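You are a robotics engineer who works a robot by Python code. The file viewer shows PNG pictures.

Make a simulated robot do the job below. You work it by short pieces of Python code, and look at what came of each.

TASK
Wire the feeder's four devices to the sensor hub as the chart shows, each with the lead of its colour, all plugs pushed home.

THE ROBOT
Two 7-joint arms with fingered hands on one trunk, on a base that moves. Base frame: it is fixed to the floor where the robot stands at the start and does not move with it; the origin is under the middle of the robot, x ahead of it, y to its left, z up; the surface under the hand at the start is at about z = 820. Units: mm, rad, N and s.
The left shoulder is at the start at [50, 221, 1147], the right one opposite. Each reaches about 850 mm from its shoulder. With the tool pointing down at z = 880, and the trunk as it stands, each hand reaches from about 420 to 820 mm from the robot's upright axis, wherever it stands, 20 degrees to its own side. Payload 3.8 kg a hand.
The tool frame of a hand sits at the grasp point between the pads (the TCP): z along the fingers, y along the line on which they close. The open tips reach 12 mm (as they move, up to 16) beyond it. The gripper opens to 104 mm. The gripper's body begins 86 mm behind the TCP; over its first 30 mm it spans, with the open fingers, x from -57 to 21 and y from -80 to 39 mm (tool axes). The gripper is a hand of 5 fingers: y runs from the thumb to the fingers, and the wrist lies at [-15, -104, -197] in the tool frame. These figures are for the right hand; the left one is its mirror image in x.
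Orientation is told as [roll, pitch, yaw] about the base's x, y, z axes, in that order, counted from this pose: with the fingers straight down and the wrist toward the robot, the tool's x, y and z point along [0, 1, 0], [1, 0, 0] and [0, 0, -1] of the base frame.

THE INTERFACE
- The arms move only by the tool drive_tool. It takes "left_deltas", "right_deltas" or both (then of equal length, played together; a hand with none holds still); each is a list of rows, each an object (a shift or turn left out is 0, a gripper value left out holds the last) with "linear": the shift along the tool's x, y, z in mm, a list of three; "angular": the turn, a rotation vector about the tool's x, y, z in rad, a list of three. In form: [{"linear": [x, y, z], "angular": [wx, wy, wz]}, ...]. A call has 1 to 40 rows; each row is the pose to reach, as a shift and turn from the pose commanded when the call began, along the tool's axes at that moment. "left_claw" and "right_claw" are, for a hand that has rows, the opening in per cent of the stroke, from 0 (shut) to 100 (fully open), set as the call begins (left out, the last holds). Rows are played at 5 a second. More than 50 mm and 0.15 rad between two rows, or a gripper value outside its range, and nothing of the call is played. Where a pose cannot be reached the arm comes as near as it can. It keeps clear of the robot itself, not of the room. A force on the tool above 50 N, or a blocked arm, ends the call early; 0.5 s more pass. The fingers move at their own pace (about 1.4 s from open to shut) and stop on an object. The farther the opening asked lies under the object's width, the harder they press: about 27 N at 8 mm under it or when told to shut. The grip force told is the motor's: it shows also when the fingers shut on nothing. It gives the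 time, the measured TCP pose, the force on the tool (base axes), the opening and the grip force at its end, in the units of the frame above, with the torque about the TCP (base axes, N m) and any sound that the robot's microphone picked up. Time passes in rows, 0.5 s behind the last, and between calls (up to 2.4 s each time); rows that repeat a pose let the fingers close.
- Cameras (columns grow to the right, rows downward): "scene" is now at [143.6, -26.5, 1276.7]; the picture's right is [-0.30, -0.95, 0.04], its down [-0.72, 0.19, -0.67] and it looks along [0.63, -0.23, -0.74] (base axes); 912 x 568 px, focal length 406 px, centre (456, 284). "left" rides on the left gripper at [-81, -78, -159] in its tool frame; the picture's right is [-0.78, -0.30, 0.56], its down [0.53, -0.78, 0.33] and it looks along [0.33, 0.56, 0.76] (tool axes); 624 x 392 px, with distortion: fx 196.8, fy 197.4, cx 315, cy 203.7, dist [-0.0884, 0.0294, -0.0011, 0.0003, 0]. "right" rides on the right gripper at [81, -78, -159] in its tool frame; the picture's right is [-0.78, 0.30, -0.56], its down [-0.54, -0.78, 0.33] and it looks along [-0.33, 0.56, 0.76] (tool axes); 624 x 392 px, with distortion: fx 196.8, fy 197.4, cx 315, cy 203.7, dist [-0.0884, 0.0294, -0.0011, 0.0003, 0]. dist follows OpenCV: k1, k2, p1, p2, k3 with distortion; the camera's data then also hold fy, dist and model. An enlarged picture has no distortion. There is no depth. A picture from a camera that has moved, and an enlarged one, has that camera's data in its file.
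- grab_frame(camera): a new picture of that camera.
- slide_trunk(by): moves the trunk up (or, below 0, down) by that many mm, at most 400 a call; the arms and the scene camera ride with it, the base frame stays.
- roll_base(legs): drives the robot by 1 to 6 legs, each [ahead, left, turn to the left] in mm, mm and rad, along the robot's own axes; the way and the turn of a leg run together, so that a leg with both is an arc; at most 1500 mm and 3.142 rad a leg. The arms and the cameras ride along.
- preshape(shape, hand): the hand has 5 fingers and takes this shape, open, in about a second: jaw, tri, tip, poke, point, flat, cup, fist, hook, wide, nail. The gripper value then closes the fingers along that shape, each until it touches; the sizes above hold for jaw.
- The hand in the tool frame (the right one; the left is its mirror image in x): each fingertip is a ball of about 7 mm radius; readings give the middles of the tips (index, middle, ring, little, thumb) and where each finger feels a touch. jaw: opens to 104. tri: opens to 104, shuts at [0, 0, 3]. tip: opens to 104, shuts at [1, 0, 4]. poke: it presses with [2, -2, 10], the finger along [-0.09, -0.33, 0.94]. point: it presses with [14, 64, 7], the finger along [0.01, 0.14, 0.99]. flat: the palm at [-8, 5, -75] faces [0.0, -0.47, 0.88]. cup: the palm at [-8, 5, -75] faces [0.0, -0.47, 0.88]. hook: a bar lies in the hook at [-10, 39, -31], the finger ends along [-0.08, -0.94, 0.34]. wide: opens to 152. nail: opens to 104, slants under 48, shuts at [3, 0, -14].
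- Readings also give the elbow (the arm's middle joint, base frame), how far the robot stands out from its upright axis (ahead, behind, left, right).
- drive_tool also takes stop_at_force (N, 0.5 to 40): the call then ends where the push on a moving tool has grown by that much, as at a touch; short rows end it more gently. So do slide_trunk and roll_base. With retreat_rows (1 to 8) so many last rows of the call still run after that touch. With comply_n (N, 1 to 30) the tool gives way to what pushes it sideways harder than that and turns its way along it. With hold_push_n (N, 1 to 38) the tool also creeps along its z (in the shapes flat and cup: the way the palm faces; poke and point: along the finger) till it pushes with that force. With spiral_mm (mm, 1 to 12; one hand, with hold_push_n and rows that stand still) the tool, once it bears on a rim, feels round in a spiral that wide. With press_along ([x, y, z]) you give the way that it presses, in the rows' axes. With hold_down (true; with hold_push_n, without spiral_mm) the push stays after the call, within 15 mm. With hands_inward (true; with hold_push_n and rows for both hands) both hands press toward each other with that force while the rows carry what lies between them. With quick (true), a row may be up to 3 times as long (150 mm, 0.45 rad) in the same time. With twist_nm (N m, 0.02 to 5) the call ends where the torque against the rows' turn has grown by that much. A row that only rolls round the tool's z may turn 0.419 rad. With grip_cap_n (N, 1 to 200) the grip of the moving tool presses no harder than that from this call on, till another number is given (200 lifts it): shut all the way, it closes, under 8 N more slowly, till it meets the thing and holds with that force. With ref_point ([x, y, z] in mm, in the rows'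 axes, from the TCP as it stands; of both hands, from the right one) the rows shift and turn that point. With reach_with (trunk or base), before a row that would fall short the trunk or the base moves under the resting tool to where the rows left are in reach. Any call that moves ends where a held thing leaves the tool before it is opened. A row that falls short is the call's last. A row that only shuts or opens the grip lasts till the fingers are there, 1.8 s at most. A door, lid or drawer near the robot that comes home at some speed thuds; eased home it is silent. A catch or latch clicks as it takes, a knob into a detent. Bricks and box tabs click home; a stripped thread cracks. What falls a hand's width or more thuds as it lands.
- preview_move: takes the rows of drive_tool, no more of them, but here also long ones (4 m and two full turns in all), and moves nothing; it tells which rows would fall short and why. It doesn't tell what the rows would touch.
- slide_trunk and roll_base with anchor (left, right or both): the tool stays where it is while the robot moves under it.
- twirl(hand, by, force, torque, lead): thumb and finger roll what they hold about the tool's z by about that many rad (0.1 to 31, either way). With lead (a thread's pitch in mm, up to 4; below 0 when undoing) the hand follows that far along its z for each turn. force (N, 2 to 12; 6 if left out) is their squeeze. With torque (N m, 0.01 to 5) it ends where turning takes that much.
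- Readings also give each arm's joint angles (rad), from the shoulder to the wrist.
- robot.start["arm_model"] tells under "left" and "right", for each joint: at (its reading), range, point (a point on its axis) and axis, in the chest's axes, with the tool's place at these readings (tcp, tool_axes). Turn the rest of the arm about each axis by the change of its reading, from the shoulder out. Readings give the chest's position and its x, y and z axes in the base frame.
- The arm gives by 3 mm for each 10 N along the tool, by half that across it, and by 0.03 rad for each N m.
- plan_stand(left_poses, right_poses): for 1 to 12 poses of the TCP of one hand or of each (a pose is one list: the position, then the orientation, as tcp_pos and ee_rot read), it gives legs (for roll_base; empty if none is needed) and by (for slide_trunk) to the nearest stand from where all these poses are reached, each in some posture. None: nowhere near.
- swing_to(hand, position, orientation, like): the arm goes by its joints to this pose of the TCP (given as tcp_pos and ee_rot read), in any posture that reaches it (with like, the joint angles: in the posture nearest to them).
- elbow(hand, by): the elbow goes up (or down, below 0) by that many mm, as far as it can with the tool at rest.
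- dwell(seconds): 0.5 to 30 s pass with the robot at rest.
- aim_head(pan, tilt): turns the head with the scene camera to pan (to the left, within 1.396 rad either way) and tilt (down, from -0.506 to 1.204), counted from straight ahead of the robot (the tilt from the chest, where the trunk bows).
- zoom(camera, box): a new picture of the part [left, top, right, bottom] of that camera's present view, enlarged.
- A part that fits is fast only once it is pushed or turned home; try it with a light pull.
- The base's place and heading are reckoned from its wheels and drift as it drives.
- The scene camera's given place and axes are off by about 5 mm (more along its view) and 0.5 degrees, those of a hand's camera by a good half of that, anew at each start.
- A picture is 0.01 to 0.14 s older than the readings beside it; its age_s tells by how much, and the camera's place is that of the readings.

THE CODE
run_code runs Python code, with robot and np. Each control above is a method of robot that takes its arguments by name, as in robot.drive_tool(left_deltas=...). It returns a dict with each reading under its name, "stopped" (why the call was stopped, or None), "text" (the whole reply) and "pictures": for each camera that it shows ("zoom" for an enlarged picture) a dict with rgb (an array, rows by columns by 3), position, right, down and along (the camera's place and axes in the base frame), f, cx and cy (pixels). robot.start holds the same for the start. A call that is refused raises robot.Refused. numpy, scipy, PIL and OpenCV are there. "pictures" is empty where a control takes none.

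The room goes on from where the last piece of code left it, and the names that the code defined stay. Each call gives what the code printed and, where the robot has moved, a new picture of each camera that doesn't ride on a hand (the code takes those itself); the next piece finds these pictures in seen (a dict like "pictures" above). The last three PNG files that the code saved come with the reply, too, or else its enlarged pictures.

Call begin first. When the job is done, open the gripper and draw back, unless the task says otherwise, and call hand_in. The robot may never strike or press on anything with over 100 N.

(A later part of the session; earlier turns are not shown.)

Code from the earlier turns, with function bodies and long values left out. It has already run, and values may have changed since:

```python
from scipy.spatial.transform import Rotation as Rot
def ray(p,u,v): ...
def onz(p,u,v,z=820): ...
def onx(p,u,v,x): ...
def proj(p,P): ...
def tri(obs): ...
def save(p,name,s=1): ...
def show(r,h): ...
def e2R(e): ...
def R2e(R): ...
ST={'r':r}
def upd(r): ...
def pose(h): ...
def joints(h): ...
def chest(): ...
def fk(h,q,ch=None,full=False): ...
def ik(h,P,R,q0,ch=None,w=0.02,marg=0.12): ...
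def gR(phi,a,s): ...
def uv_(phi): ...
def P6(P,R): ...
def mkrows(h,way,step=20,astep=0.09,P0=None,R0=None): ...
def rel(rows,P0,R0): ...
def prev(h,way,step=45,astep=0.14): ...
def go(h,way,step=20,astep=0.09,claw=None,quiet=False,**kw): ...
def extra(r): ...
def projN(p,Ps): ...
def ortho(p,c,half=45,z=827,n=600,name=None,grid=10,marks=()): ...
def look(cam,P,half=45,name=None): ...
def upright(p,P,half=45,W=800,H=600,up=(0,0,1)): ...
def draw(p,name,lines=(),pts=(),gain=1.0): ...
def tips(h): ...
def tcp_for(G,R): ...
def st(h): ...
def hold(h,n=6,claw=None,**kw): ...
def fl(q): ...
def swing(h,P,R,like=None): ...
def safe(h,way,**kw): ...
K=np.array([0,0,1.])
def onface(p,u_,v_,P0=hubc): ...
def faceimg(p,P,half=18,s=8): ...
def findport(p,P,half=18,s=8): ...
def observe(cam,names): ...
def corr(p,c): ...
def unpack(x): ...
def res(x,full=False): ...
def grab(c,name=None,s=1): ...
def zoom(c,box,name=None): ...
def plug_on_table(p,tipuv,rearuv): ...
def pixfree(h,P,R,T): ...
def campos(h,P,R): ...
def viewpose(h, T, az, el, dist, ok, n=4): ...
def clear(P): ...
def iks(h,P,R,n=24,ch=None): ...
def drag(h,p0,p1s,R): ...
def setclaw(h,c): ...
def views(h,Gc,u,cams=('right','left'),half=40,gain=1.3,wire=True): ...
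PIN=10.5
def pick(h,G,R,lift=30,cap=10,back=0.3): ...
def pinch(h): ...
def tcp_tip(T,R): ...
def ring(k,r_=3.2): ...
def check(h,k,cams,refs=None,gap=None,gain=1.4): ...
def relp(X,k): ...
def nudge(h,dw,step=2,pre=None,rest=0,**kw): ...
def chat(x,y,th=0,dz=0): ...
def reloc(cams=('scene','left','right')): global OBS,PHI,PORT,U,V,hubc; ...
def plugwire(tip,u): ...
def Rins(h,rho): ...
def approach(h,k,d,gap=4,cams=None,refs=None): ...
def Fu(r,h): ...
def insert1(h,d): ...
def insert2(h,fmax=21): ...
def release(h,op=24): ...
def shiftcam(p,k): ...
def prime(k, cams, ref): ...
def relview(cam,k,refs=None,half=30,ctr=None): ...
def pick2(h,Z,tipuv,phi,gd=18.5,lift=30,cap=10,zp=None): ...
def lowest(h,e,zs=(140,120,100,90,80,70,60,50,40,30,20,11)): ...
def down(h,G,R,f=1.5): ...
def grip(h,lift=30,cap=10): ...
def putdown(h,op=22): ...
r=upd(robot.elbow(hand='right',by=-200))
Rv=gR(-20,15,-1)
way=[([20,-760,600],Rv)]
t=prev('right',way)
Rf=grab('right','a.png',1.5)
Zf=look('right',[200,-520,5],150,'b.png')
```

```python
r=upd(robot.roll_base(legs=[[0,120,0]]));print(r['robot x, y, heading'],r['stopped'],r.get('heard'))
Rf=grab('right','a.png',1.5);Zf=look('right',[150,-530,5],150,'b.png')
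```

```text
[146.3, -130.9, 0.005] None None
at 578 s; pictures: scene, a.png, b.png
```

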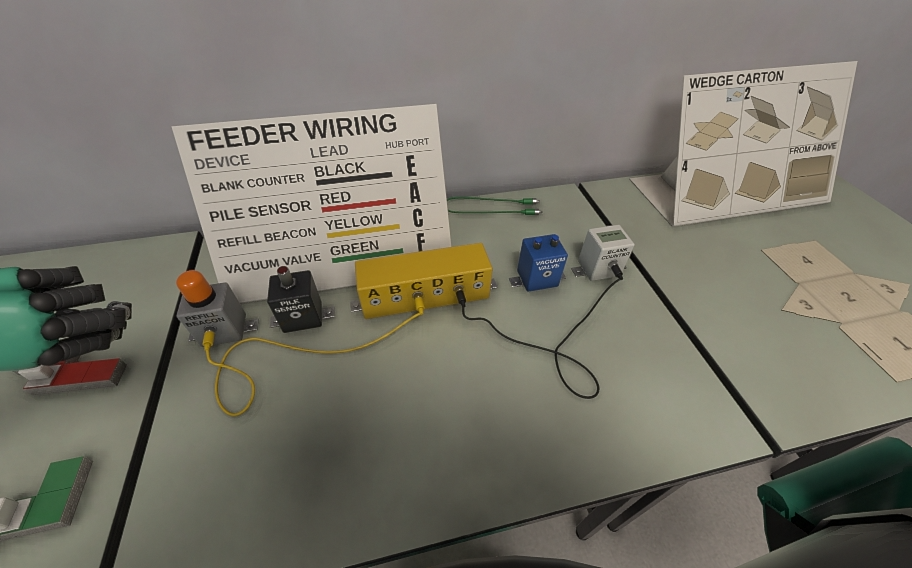

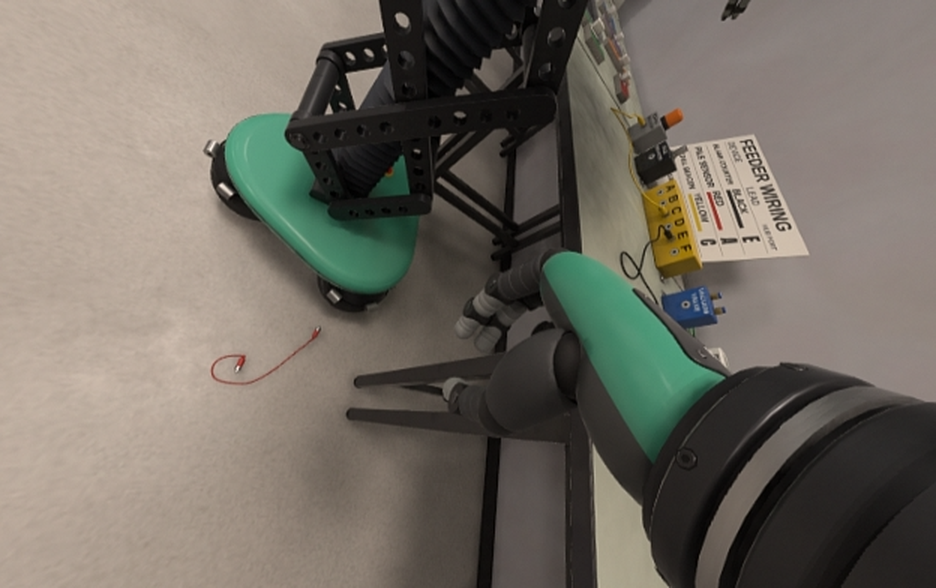

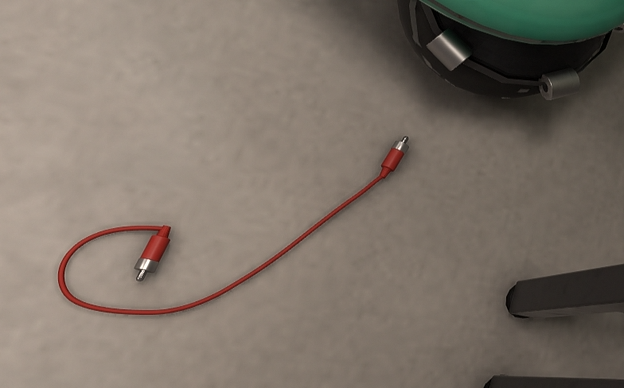

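```python
RED=[onz(Zf,*uv,7) for uv in [(404,140),(385,174),(140,276),(166,229)]];print(RED)
r=upd(robot.roll_base(legs=[[-600,0,0]]));print(r['robot x, y, heading'],r['stopped'])
r=upd(robot.slide_trunk(by=-200));print(r['chest position'],r['chest axes'],r['trunk travel left (down, up)'],r['stopped'])
r=upd(robot.slide_trunk(by=r['trunk travel left (down, up)'][0]));print(r['text'])
upd(robot.aim_head(pan=-0.5,tilt=0.5))
print(fk('right',joints('right'),full=True))
```

```text
[array([ 210.9, -464.4,    7. ]), array([ 201.4, -503.8,    7. ]), array([  34.4, -631. ,    7. ]), array([  40.8, -589.1,    7. ])]
[-428.8, -136.5, -0.009] None
[-381.6, -135.9, 1055.6] [[0.9644, -0.0069, -0.2643], [0.0072, 1.0, 0.0001], [0.2643, -0.002, 0.9644]] [-134.0, 323.0] None
clock: 587.5
left_tcp_pos: [-0.9, 92.9, 693.7]
left_ee_rot: [0.757, -0.045, -1.928]
left_wrist_force: [0.4, 0.4, -0.2]
left_moment: [0.02, 0.01, 0.0]
left_opening: 2.7
left_gripper_force: 0.0
left_shape: tri
left_fingertips: [[-8.7, 8.7, 3.8], [10.2, 9.4, 3.4], [24.6, -7.4, -56.0], [36.0, -8.3, -62.1], [0.8, -9.6, 2.7]]
left_joint angles: [1.62, 2.084, -1.304, 2.506, 2.585, -0.737, -2.307]
left_elbow: [-373.5, 351.5, 931.8]
right_tcp_pos: [-474.6, -671.7, 500.0]
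right_ee_rot: [-0.148, 0.006, 1.209]
right_wrist_force: [0.1, -0.2, 0.5]
right_moment: [-0.03, 0.02, -0.01]
right_opening: 25.9
right_gripper_force: 0.0
right_shape: tri
right_fingertips: [[9.1, 19.5, 4.5], [-9.3, 19.1, 4.1], [-25.6, -7.1, -55.0], [-37.1, -9.5, -61.8], [0.1, -20.8, 2.5]]
right_joint angles: [1.742, 2.559, -2.358, 1.445, 2.567, -1.302, -3.014]
right_elbow: [-503.9, -534.5, 935.2]
trunk travel left (down, up): [0.0, 456.0]
robot x, y, heading: [-428.7, -136.5, -0.009]
stands out: [445.0, 339.0, 558.0, 685.0]
chest position: [-310.1, -136.1, 891.7]
chest axes: [[0.8602, -0.0062, -0.5099], [0.0072, 1.0, 0.0], [0.5099, -0.0037, 0.8602]]
head pan, tilt: [-0.3, 0.798]
the left hand was carried 10.0 mm aside
(array([-476.4, -670.8,  499. ]), array([[-0.9,  0.4,  0.1],
       [ 0.3,  0.9, -0.1],
       [-0.1, -0. , -1. ]]), array([[-277.9, -288.4,  870.7],
       [-278.4, -357.4,  870.7],
       [-347. , -405.3,  896.7],
       [-503.9, -534.4,  933.8],
       [-526.7, -616.7,  866.1],
       [-525.6, -762.3,  697.2],
       [-508.1, -733.9,  653.4]]))
at 589 s; pictures: scene
```

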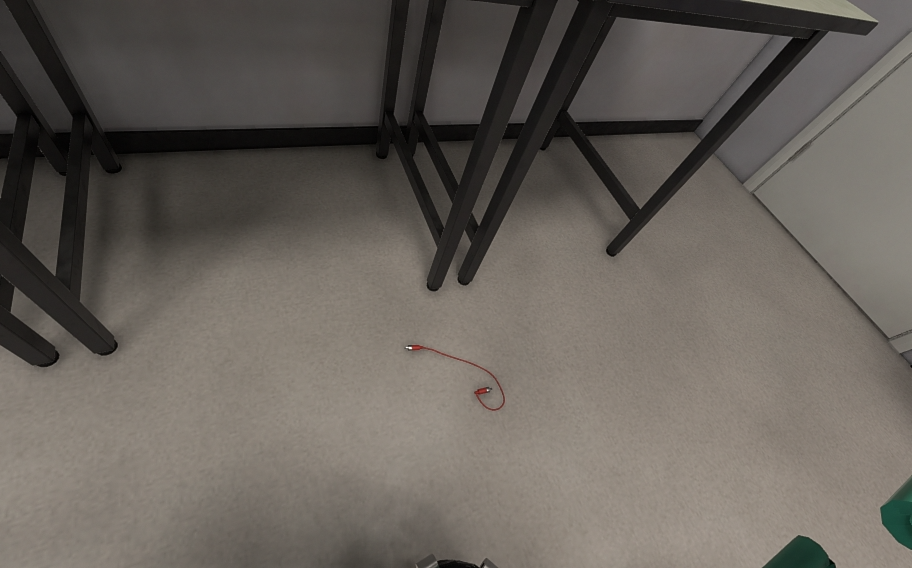

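```python
W=np.array([-15,-104,-197.])
SHP={}
for sh in ['flat','cup','point','poke','hook','wide','jaw']:
    r=upd(robot.preshape(shape=sh,hand='right'))
    for c in [100,70,40,0]:
        r=hold('right',9,c,grip_cap_n=10);t=np.array(r['right_fingertips']);SHP[sh,c]=t
        print(sh,c,t.round(0).astype(int).tolist(),'reach',np.linalg.norm(t-W,axis=1).round(0))
```

```text
flat 100 [[13, 96, -24], [-10, 106, -21], [-33, 98, -24], [-56, 76, -36], [40, 57, -47]] reach [266. 274. 267. 245. 227.]
flat 70 [[13, 96, -24], [-10, 106, -21], [-33, 98, -24], [-56, 76, -36], [40, 57, -47]] reach [266. 274. 267. 245. 227.]
flat 40 [[13, 96, -24], [-10, 106, -21], [-33, 98, -24], [-56, 76, -36], [40, 57, -47]] reach [266. 274. 267. 245. 227.]
flat 0 [[13, 96, -24], [-10, 106, -21], [-33, 98, -24], [-56, 76, -36], [40, 57, -47]] reach [266. 274. 267. 245. 227.]
cup 100 [[19, 98, -28], [-10, 109, -22], [-38, 100, -27], [-64, 76, -41], [54, 40, -34]] reach [266. 275. 267. 244. 228.]
cup 70 [[19, 91, -18], [-10, 100, -12], [-37, 94, -20], [-63, 70, -32], [54, 42, -36]] reach [266. 275. 267. 245. 228.]
cup 40 [[17, 81, -10], [-10, 91, -5], [-35, 76, -4], [-62, 62, -24], [54, 41, -35]] reach [265. 273. 265. 245. 228.]
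cup 0 [[8, 11, -6], [-10, 12, 0], [-36, 86, -14], [-45, 2, -21], [45, 46, -38]] reach [224. 229. 265. 208. 226.]
point 100 [[14, 63, 0], [-10, -7, -57], [-25, -9, -63], [-37, -10, -67], [18, 31, -27]] reach [260. 171. 165. 162. 220.]
point 70 [[14, 63, 0], [-10, -7, -57], [-25, -9, -63], [-37, -10, -67], [18, 31, -27]] reach [260. 171. 165. 162. 220.]
point 40 [[14, 63, 0], [-10, -7, -57], [-25, -9, -63], [-37, -10, -67], [18, 31, -27]] reach [260. 171. 165. 162. 220.]
point 0 [[14, 63, 0], [-10, -7, -57], [-25, -9, -63], [-37, -10, -67], [18, 31, -27]] reach [260. 171. 165. 162. 220.]
poke 100 [[2, 1, 2], [-9, -4, -47], [-25, -7, -55], [-38, -9, -62], [7, -3, -41]] reach [226. 181. 172. 167. 187.]
poke 70 [[2, 1, 2], [-9, -4, -47], [-25, -7, -55], [-38, -9, -62], [7, -3, -41]] reach [226. 181. 172. 167. 187.]
poke 40 [[2, 1, 2], [-9, -4, -47], [-25, -7, -55], [-38, -9, -62], [7, -3, -41]] reach [226. 181. 172. 167. 187.]
poke 0 [[2, 1, 2], [-9, -4, -47], [-25, -7, -55], [-38, -9, -62], [7, -3, -41]] reach [226. 181. 172. 167. 187.]
hook 100 [[8, 33, -16], [-10, 36, -10], [-28, 31, -16], [-47, 21, -30], [48, 49, -42]] reach [228. 234. 226. 211. 227.]
hook 70 [[6, 18, -25], [-10, 20, -20], [-27, 16, -25], [-46, 10, -38], [50, 49, -42]] reach [212. 216. 210. 198. 227.]
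hook 40 [[7, 9, -37], [-11, 10, -33], [-28, 6, -37], [-44, 2, -50], [50, 49, -42]] reach [197. 199. 194. 184. 227.]
hook 0 [[7, 3, -56], [-10, 3, -55], [-27, -1, -58], [-44, -3, -58], [39, 53, -44]] reach [178. 178. 174. 175. 226.]
wide 100 [[7, 82, -13], [-11, 84, -13], [-28, 83, -17], [-46, 76, -36], [0, -83, -15]] reach [262. 263. 260. 243. 184.]
wide 70 [[7, 60, 2], [-12, 60, 3], [-27, 60, -1], [-43, 58, -20], [0, -60, 1]] reach [259. 258. 256. 241. 204.]
wide 40 [[6, 37, 4], [-11, 38, 4], [-28, 38, -1], [-43, 40, -12], [0, -38, 3]] reach [247. 246. 243. 236. 211.]
wide 0 [[6, 5, 4], [-12, 2, 3], [-26, 4, 0], [-43, 6, -12], [0, -4, 2]] reach [230. 226. 225. 217. 223.]
jaw 100 [[6, 56, 3], [-11, 59, 4], [-28, 60, 0], [-44, 56, -18], [0, -59, 2]] reach [257. 259. 257. 242. 204.]
jaw 70 [[6, 44, 4], [-11, 43, 4], [-28, 43, 0], [-42, 42, -12], [0, -44, 4]] reach [250. 249. 246. 237. 210.]
jaw 40 [[6, 27, 4], [-11, 27, 4], [-28, 29, 1], [-43, 30, -12], [0, -30, 2]] reach [241. 240. 239. 230. 213.]
jaw 0 [[6, 5, 5], [-11, 4, 3], [-29, 3, 0], [-43, 7, -12], [-2, -3, 2]] reach [230. 227. 224. 218. 224.]
at 697 s; pictures: scene
```

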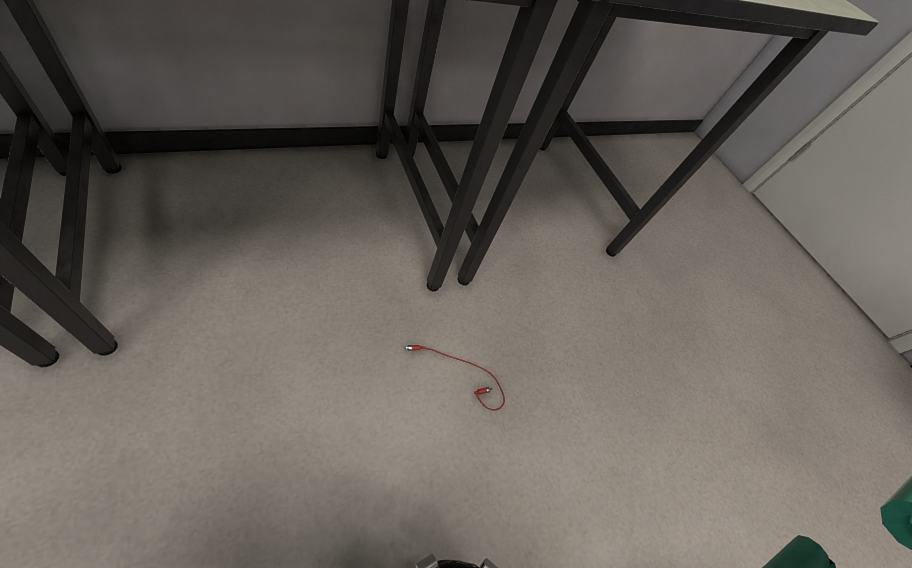

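```python
def base():
    b=np.array(ST['r']['robot x, y, heading']);return np.array([b[0],b[1],0]),Rot.from_euler('z',b[2]).as_matrix()
def hangR(nphi,tilt,lean=0):
    # palm faces azimuth nphi; tilt>0 lowers the index side; lean>0 puts the tips outward
    v=np.array([13,187,184.]);v/=np.linalg.norm(v);x=np.array([1,0,0.]);x-=v*(x@v);x/=np.linalg.norm(x);n=np.cross(x,v)
    if n[1]>0: n=-n
    N=uv_(nphi);D=-K;X=np.cross(D,N)
    A=np.array([x,v,n]).T
    if np.linalg.det(np.array([X,D,N]).T)*np.linalg.det(A)<0: X=-X
    R=np.array([X,D,N]).T@A.T
    R=Rot.from_rotvec(np.cross(X,D)*np.radians(tilt)).as_matrix()@R
    return Rot.from_rotvec(np.cross(D,N)*np.radians(lean)).as_matrix()@R
r=upd(robot.preshape(shape='flat',hand='right'))
B0,BR=base();hd=np.degrees(ST['r']['robot x, y, heading'][2])
for tilt in [0,10,18]:
    R=hangR(-90+hd,tilt,6)
    print('tilt',tilt,'flat',(SHP['flat',100][:3]@R.T).round(0).tolist(),'wide',(SHP['wide',100][:3]@R.T).round(0).tolist(),'wrist',R@W)
R=hangR(-90+hd,16,6);M=SHP['flat',100][:2].mean(0)
q0=np.array([0.55,0.15,0,0.3,1.5,0.2,-1.5])
for z in [100,40,20,7,0]:
    T=B0+BR@[225,-345,z];P=T-R@M
    q,e,ea=ik('right',P,R,q0,marg=0.0,w=0.002);print(z,fl(q),round(e,1),round(ea,3),BR.T@(fk('right',q,full=True)[2][5]-B0))
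print(prev('right',[(B0+BR@[225,-420,300]-R@M,R),(B0+BR@[225,-345,100]-R@M,R),(B0+BR@[225,-345,7]-R@M,R)]))
```

```text
tilt 0 flat [[-10.0, 78.0, -60.0], [14.0, 82.0, -69.0], [36.0, 80.0, -60.0]] wide [[-4.0, 61.0, -56.0], [14.0, 62.0, -56.0], [31.0, 65.0, -53.0]] wrist [  5.3  89.3 204.6]
tilt 10 flat [[-0.0, 78.0, -61.0], [24.0, 82.0, -66.0], [44.0, 80.0, -53.0]] wide [[5.0, 61.0, -56.0], [22.0, 63.0, -53.0], [38.0, 66.0, -47.0]] wrist [-31.7  89.4 202.1]
tilt 18 flat [[7.0, 78.0, -61.0], [32.0, 83.0, -62.0], [50.0, 81.0, -47.0]] wide [[12.0, 61.0, -55.0], [29.0, 63.0, -50.0], [44.0, 66.0, -41.0]] wrist [-60.7  89.  195.6]
100 [-0.13, -0.02, 0.38, 1.34, 0.2, -0.31, -2.01] 0.0 0.0 [ 153.7 -336.9  360.3]
40 [0.08, 0.03, 0.37, 0.92, 0.41, -0.12, -2.25] 0.0 0.0 [ 153.7 -336.9  300.3]
20 [0.17, 0.11, 0.26, 0.71, 0.62, -0.01, -2.35] 0.0 0.0 [ 153.7 -336.9  280.3]
7 [0.26, 0.22, -0.08, 0.51, 1.0, 0.13, -2.41] 0.0 0.0 [ 153.7 -336.9  267.3]
0 [0.38, 0.26, -0.39, 0.32, 1.03, 0.23, -2.14] 0.0 0.0 [ 153.7 -336.9  260.3]
every row is in reach
right fingertips at the last pose, as now bent (base frame): [[-219.0, -492.0, 6.0], [-195.0, -494.0, 4.0], [-177.0, -492.0, 20.0], [-163.0, -497.0, 52.0], [-265.0, -498.0, 40.0]]
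at 698 s; pictures: scene
```

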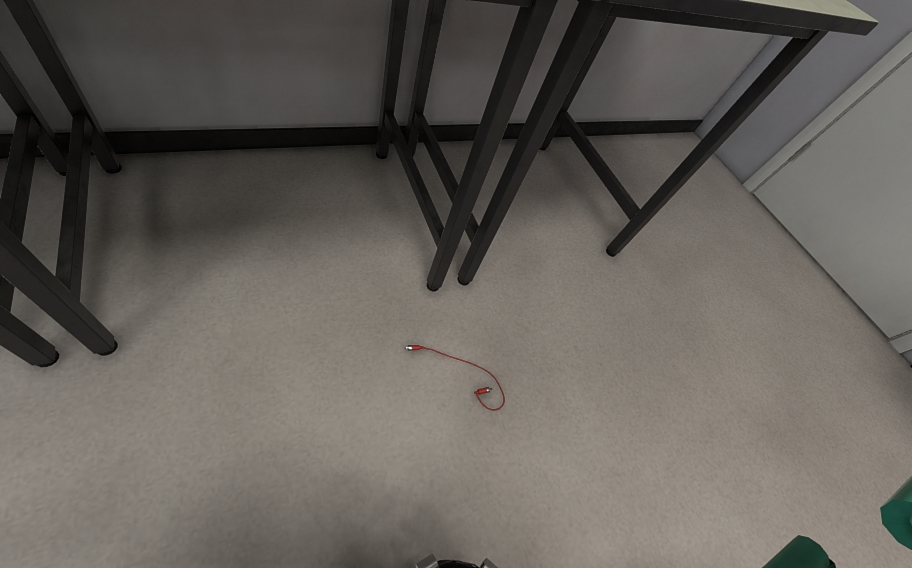

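```python
T=B0+BR@[225,-400,170];P=T-R@M
q,e,ea=ik('right',P,R,np.array([0.2,0.5,-0.5,1.3,1.2,0.0,-2.0]),marg=0.15,w=0.02);print(fl(q),e)
swing('right',P,R,q)
for y in [-345,-330,-315,-300]:
    for z in [7,0,-5,-10,-15]:
        t=prev('right',[(B0+BR@[225,y,80]-R@M,R),(B0+BR@[225,y,z]-R@M,R)],step=20)
        if not t.startswith('every'): print(y,z,t.split('\n')[0][:150]);break
    else: print(y,'all')
grab('right','a.png',1.5)
```

```text
[-0.33, 0.17, 0.35, 1.61, 0.32, -0.46, -1.87] 0.026830888822451313
right tcp [-225.7 -618.9  232.2] rot [-29.  48.  69.] F [-0.8  0.4  0.1] M [0.0, 0.0, -0.03] open 0.1 gf 0.0 stopped None
   q [-0.35, 0.22, 0.31, 1.62, 0.28, -0.44, -1.76] elbow [-481.4, -427.9, 669.3]
-345 -10 right hand would fall short: row 11 (row 11: the arm is stretched; short by 8.0 mm and 0.0 rad; no clear posture reaches the last pose from here; with
-330 -10 right hand would fall short: row 11 (row 11: the arm is stretched; short by 5.0 mm and 0.0 rad; no clear posture reaches the last pose from here; with
-315 -15 right hand would fall short: row 12 (row 12: the arm is stretched; short by 7.0 mm and 0.0 rad; no clear posture reaches the last pose from here; with
-300 -15 right hand would fall short: row 12 (row 12: the arm is stretched; short by 6.0 mm and 0.0 rad; no clear posture reaches the last pose from here; with
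at 704 s; pictures: scene, a.png
```

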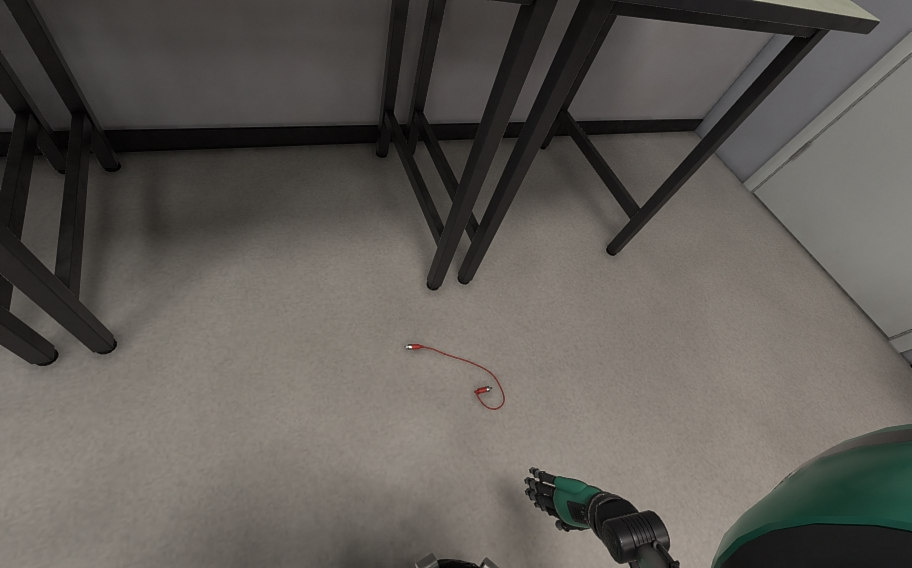

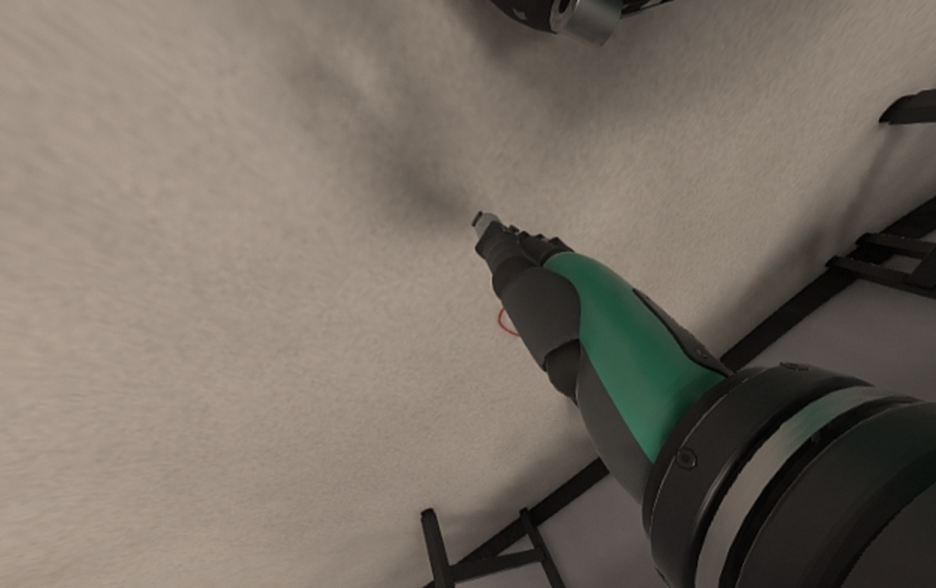

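```python
Pl=B0+BR@[400,60,380];Rl=BR@e2R([0,0,-0.9])
q,e,ea=ik('left',Pl,Rl,np.array([0.6,0.3,-0.6,1.4,1.2,-0.6,-0.3]),marg=0.2);print(fl(q),e)
swing('left',Pl,Rl,q)
Zr=look('scene',[37,-610,7],90,'a.png');print(ST['r']['stands out'])
```

```text
[0.24, 0.56, -0.58, 2.11, 0.39, -0.9, -0.21] 0.022580862438056605
left tcp [-27.4 -79.7 379.9] rot [  0.1   0.  -52.1] F [-1.6  0.2 -0.4] M [-0.02, 0.0, 0.0] open 2.7 gf 0.1 stopped None
   q [0.24, 0.57, -0.59, 2.11, 0.39, -0.89, -0.2] elbow [-324.6, 229.3, 618.8]
[464.0, 339.0, 439.0, 450.0]
at 707 s; pictures: scene, a.png
```

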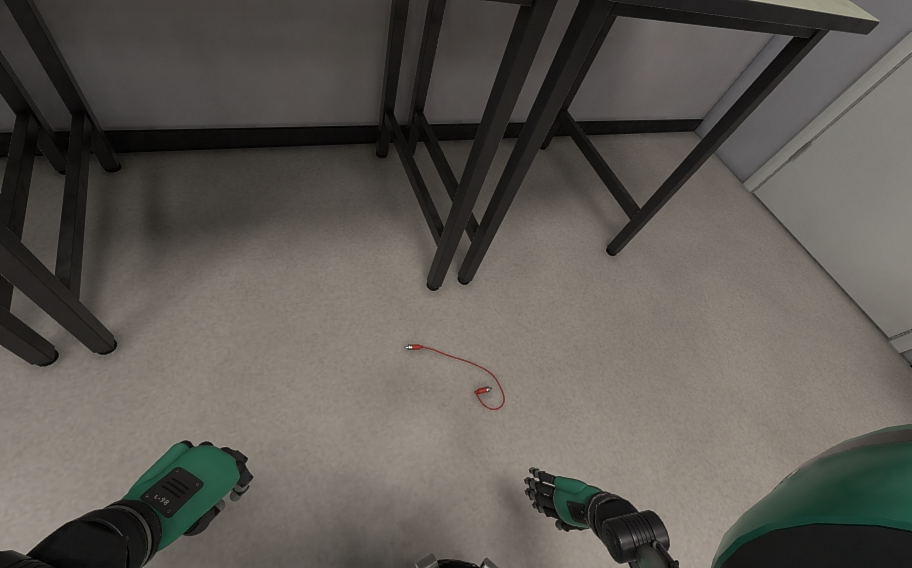

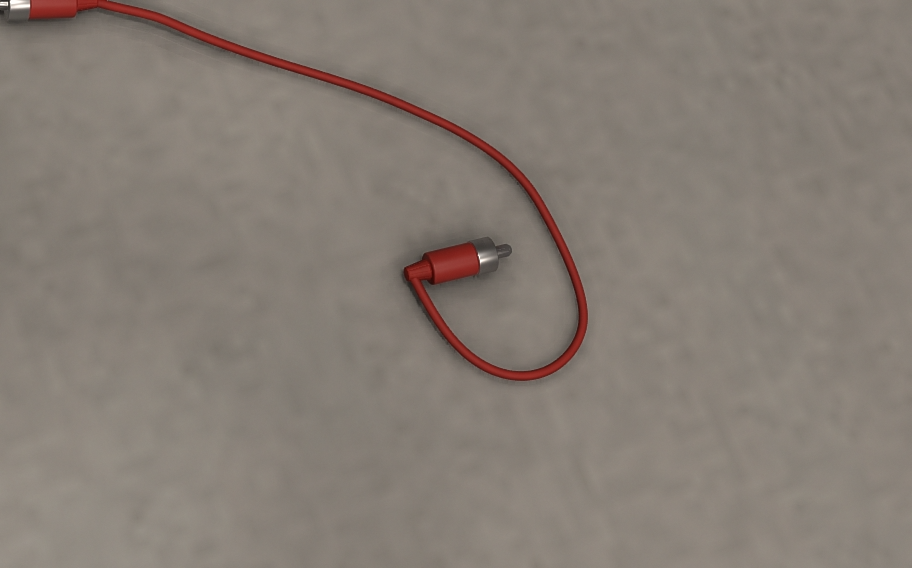

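```python
def plug_floor(p,tipuv,rearuv):
    a=onz(p,*tipuv,7);b=onz(p,*rearuv,7);u=(a-b)/np.linalg.norm(a-b);ph=np.degrees(np.arctan2(u[1],u[0]))
    print('tipball',a,'len',round(np.linalg.norm(a-b),1),'phi',round(ph,1));return a+2.5*u,u,ph
tipP,u,phi=plug_floor(Zr,(505,250),(408,274))
def drive_to(x,y,th):
    B0,BR=base();d=BR.T@(np.array([x,y,0])-B0);dth=np.radians(th)-ST['r']['robot x, y, heading'][2]
    legs=([[0,0,float(dth)]] if abs(dth)>0.01 else [])
    d=Rot.from_euler('z',-dth if legs else 0).apply(d)
    r=upd(robot.roll_base(legs=legs+[[float(d[0]),float(d[1]),0]]));print('base',r['robot x, y, heading'],r['stopped'],r.get('heard'));return r
th=phi+90;G=tipP-u*(PIN+18)
Bt=G-Rot.from_euler('z',np.radians(th)).apply([225,-375,7]);print(Bt,th,Zr['position'])
drive_to(Bt[0],Bt[1],th)
upd(robot.aim_head(pan=-0.9,tilt=0.9))
Zr=look('scene',G,150,'a.png');grab('left','b.png',1.5)
```

```text
tipball [  42.  -638.8    7. ] len 46.2 phi -97.2
[-130.6 -212.6    0. ] -7.239705622858992 [-136.3 -177.7  974.9]
base [-137.3, -209.2, -0.136] None None
at 712 s; pictures: scene, a.png, b.png
```

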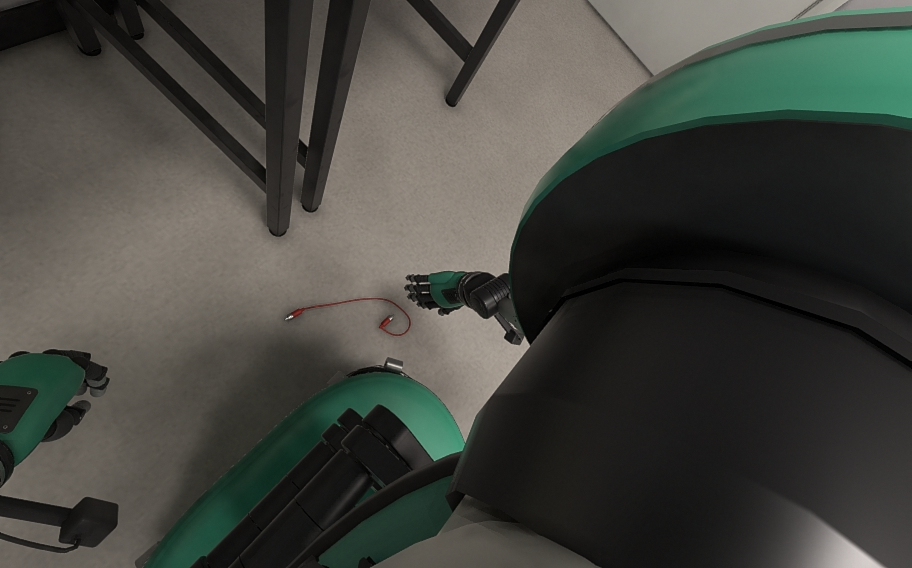

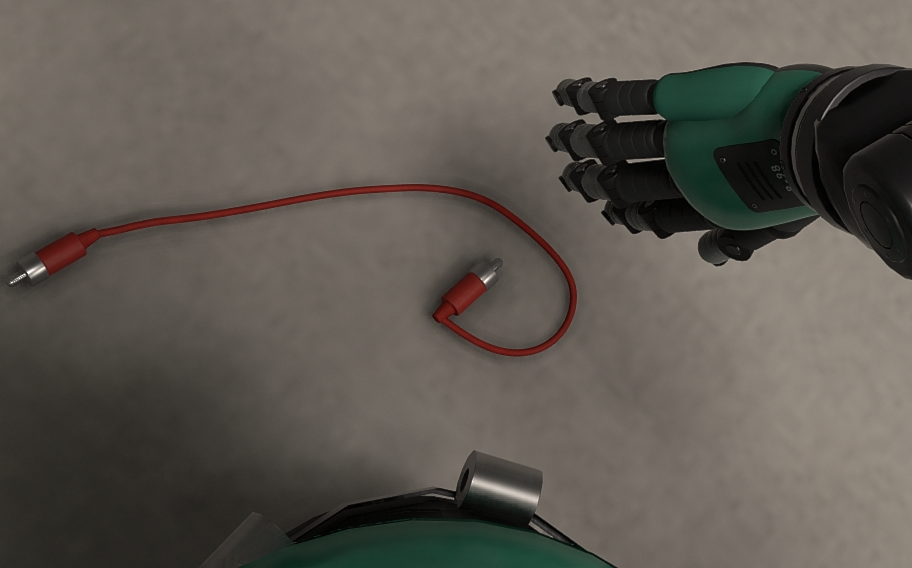

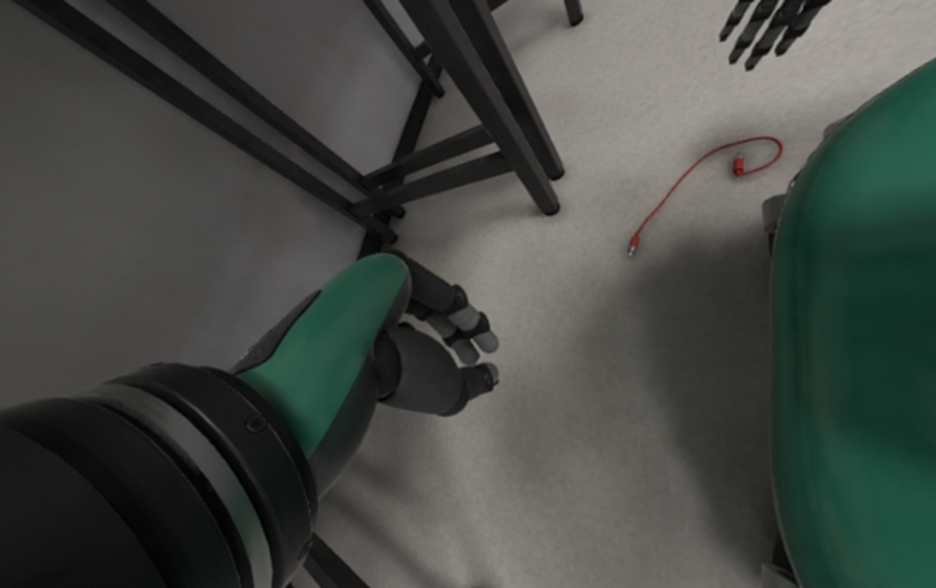

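```python
r=upd(robot.roll_base(legs=[[0,-42,0]]));print(r['robot x, y, heading'])
B0,BR=base()
r=safe('left',[(B0+BR@[400,-60,230],BR@e2R([0,0,-1.0]))],step=25)
r=upd(robot.preshape(shape='cup',hand='right'));print(r['right_fingertips'])
Zr=look('scene',G,40,'a.png');Zl=look('left',G,40,'b.png')
```

```text
[-147.2, -249.7, -0.13]
left tcp [ 242.  -363.3  231.8] rot [ -0.1  -0.2 -64.8] F [ 0.1 -0.7  0.4] M [0.0, -0.01, -0.01] open 2.7 gf 0.1 stopped None
   q [0.46, 0.17, -0.82, 1.37, 0.27, -0.56, -0.33] elbow [37.6, -23.3, 578.8]
[[18.6, 99.2, -28.1], [-9.8, 110.6, -24.2], [-36.9, 98.4, -26.6], [-64.3, 77.3, -39.5], [51.3, 43.7, -35.1]]
at 716 s; pictures: scene, a.png, b.png
```

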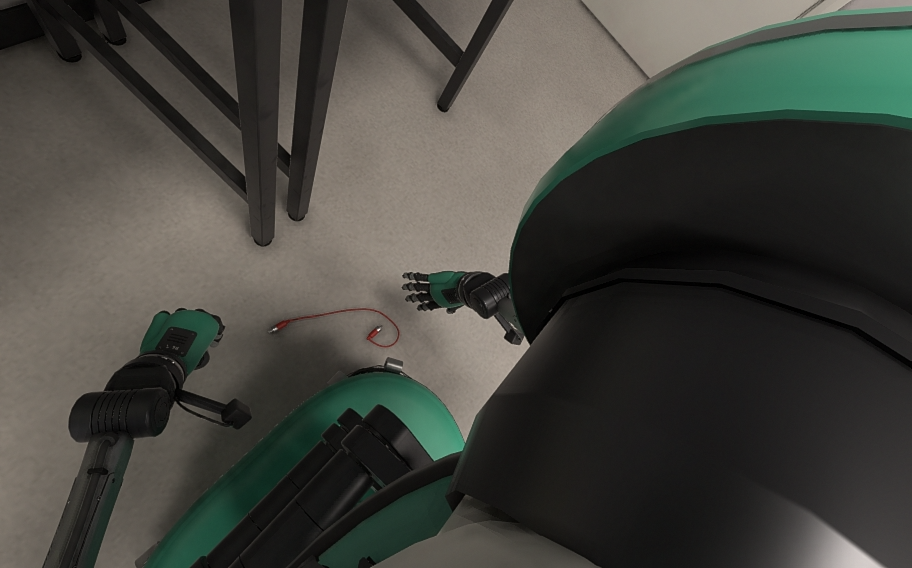

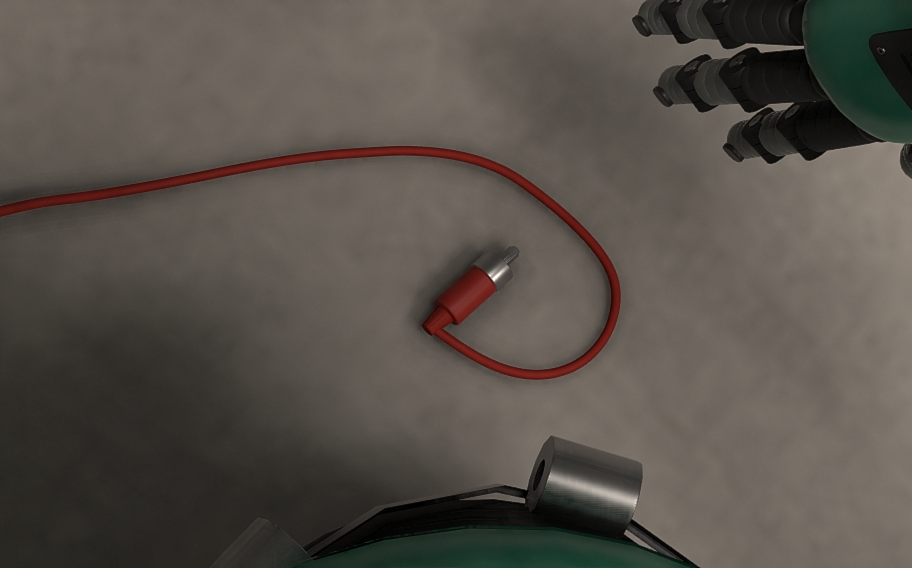

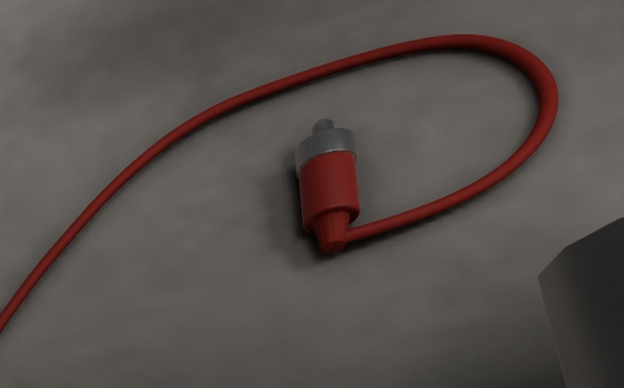

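```python
print(tri([(Zr,513,253),(Zl,323,129)]),tri([(Zr,429,329),(Zl,333,243)]))
plug_floor(Zr,(513,253),(429,329));tipP,u,phi=plug_floor(Zl,(323,129),(333,243))
G=tipP-u*(PIN+17);print(G,BR.T@(G-B0))
Rh=hangR(phi,19,6);M=np.array(ST['r']['right_fingertips'])[:2].mean(0)
r=safe('right',[(G+[0,-20,90]-Rh@M,Rh),(G+[0,0,28]-Rh@M,Rh)],step=15)
print(tips('right'))
def fviews(Gc,half=45,gain=1.6,wire=False):
    out=[]
    for c,nm in zip(('left','scene'),'ab'):
        Z=upright(look(c,Gc,half*1.3),Gc,half,up=(0,0,1) if c=='left' else uv_(phi));out.append(Z)
        draw(Z,nm+'.png',plugwire(tipP,u) if wire else (),tips('right')[:3],gain)
    return out
fviews(G+[0,0,15],wire=True);
```

```text
(array([  36.4, -639.3,    2.9]), [1.8, 1.8]) (array([  43.1, -593.4,    3.8]), [1.9, 1.9])
tipball [  35.1 -637.4    7. ] len 46.0 phi -98.1
tipball [  39.1 -636.7    7. ] len 45.2 phi -98.2
[  42.7 -612.     7. ] [ 235.2 -334.6    7. ]
right tcp [  13.7 -693.7   97.8] rot [-32.9  47.2  58.9] F [ 0.5 -0.5  0.6] M [-0.01, 0.03, 0.03] open 59.9 gf 0.1 stopped None
   q [0.08, 0.07, 0.28, 0.87, 0.01, -0.02, -1.74] elbow [-128.0, -507.1, 596.7]
[[  27.2 -611.6   34.1]
 [  58.  -610.7   34. ]
 [  78.9 -618.2   53.6]
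 [  94.5 -622.7   87.3]
 [ -27.1 -636.5   67.7]]
at 719 s; pictures: scene, a.png, b.png
```

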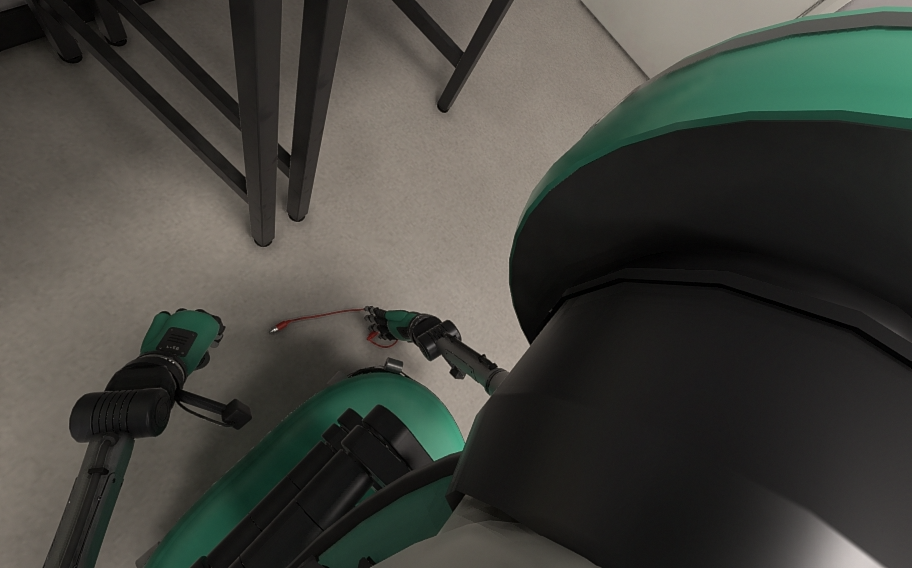

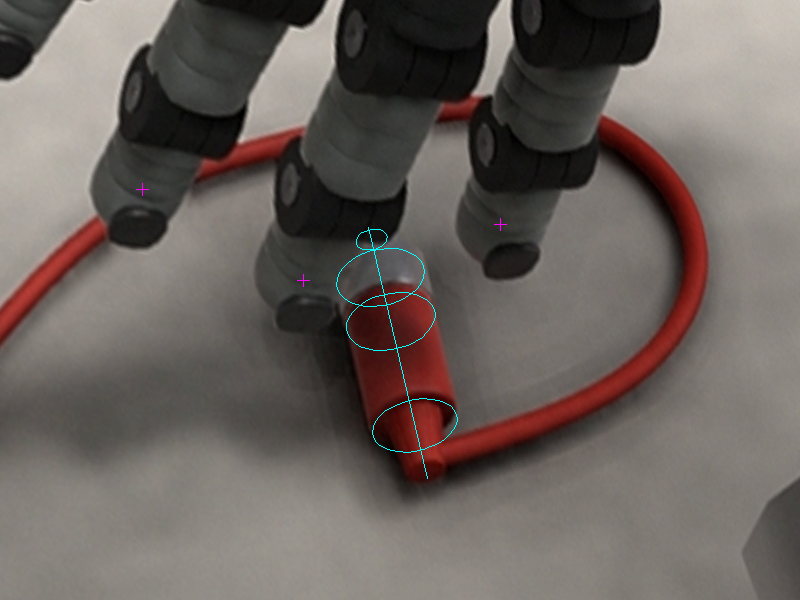

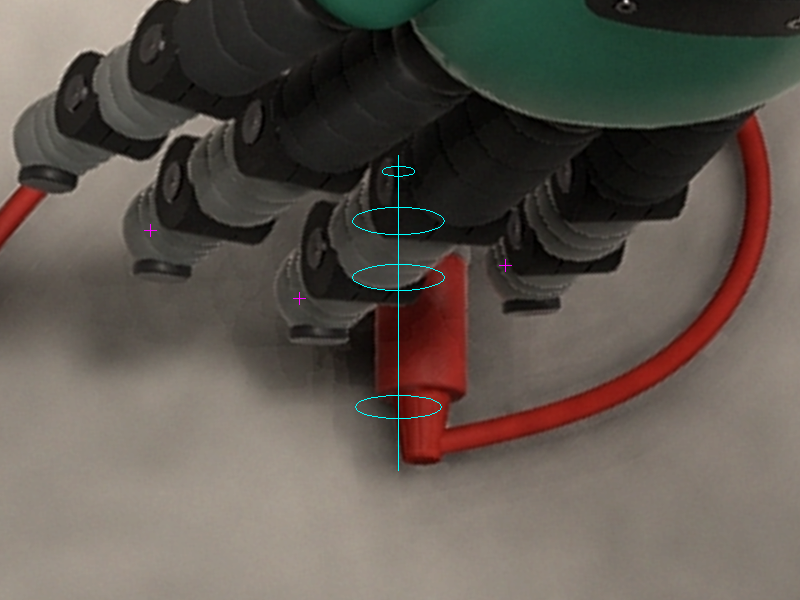

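```python
def nudgeW(h,dw,step=2,rest=0,R1=None,**kw):
    P,R=pose(h);rows=mkrows(h,[(P+np.array(dw,float),R if R1 is None else R1)],step,0.03);rows+=[rows[-1]]*rest
    r=upd(robot.drive_tool(**{h+'_deltas':rel(rows,P,R)},**kw))
    print('moved',pose(h)[0]-P,'F',np.array(r.get(h+'_mean force',r[h+'_wrist_force'])),'stopped',r['stopped'],'heard',r.get('heard'),'q4',joints(h)[3])
    print('   tips_t',np.array(r[h+'_fingertips'])[:2].tolist(),'touch',r.get(h+'_touch'),'z',tips(h)[:2,2]);return r
r=nudgeW('right',[0,0,-14],step=3,stop_at_force=2)
fviews(G+[0,0,5],half=35);
```

```text
moved [ -0.4  -0.3 -14.9] F [-0.9 -0.3 -0.2] stopped None heard None q4 0.716
   tips_t [[18.6, 99.2, -28.1], [-9.8, 110.6, -24.2]] touch None z [19.2 19.1]
at 720 s; pictures: scene, a.png, b.png
```

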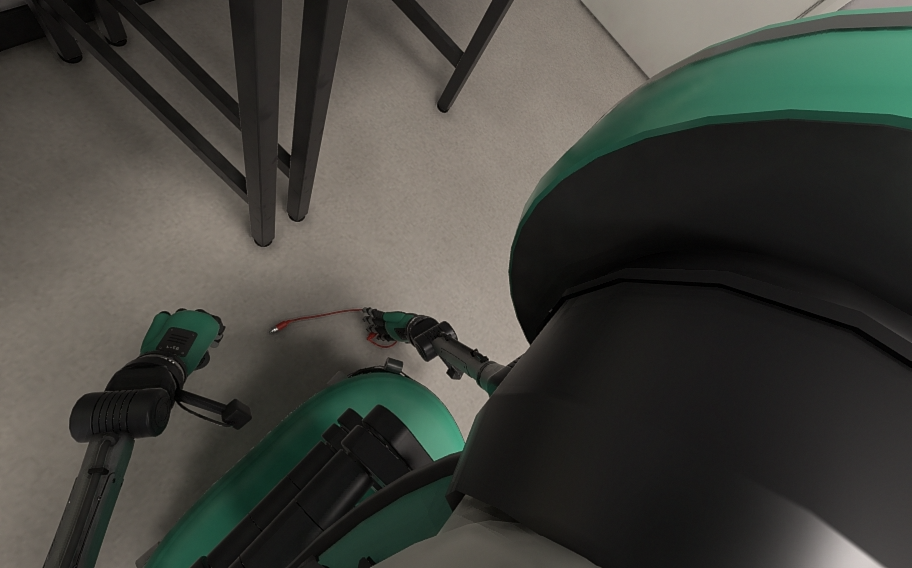

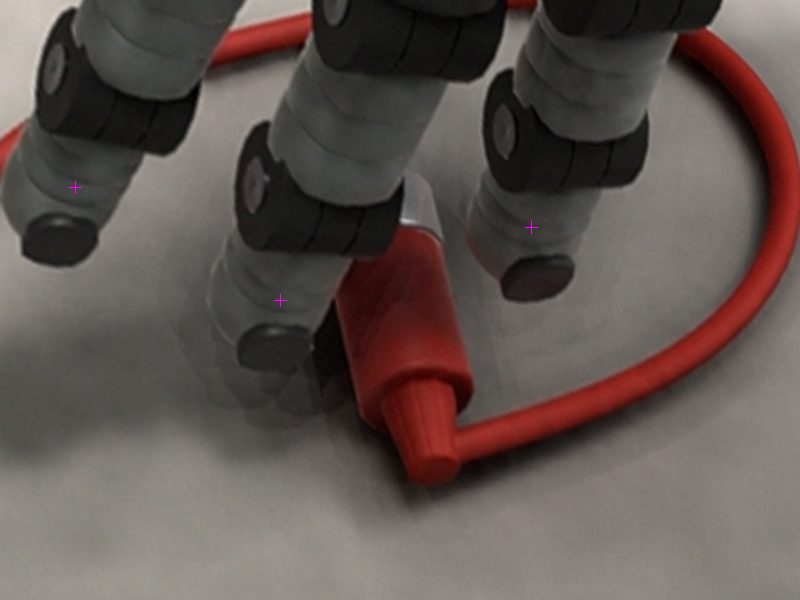

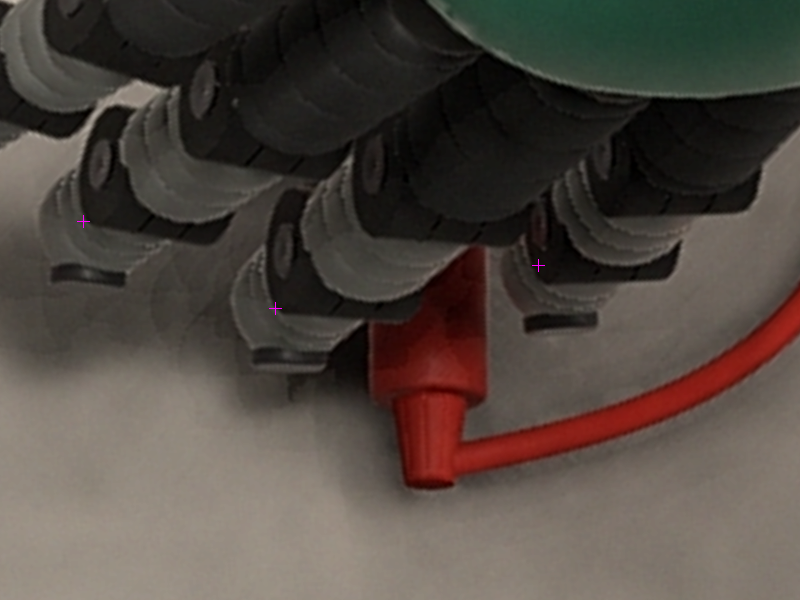

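```python
r=nudgeW('right',[0,0,-16],step=1.2,stop_at_force=2)
fviews(G+[0,0,5],half=35);
```

```text
moved [ -0.2   1.1 -12.2] F [ 1.3 -0.5  0.9] stopped stopped in row 14 (right hand): the force on the tool changed by as much as was asked; the commanded pose now lies on the row's line, as far along as the tool got heard None q4 0.515
   tips_t [[19.8, 99.1, -27.3], [-9.5, 110.6, -23.8]] touch [None, [-4.7, 117.5, -25.0], None, None, None] z [6.5 6.8]
at 724 s; pictures: scene, a.png, b.png
```

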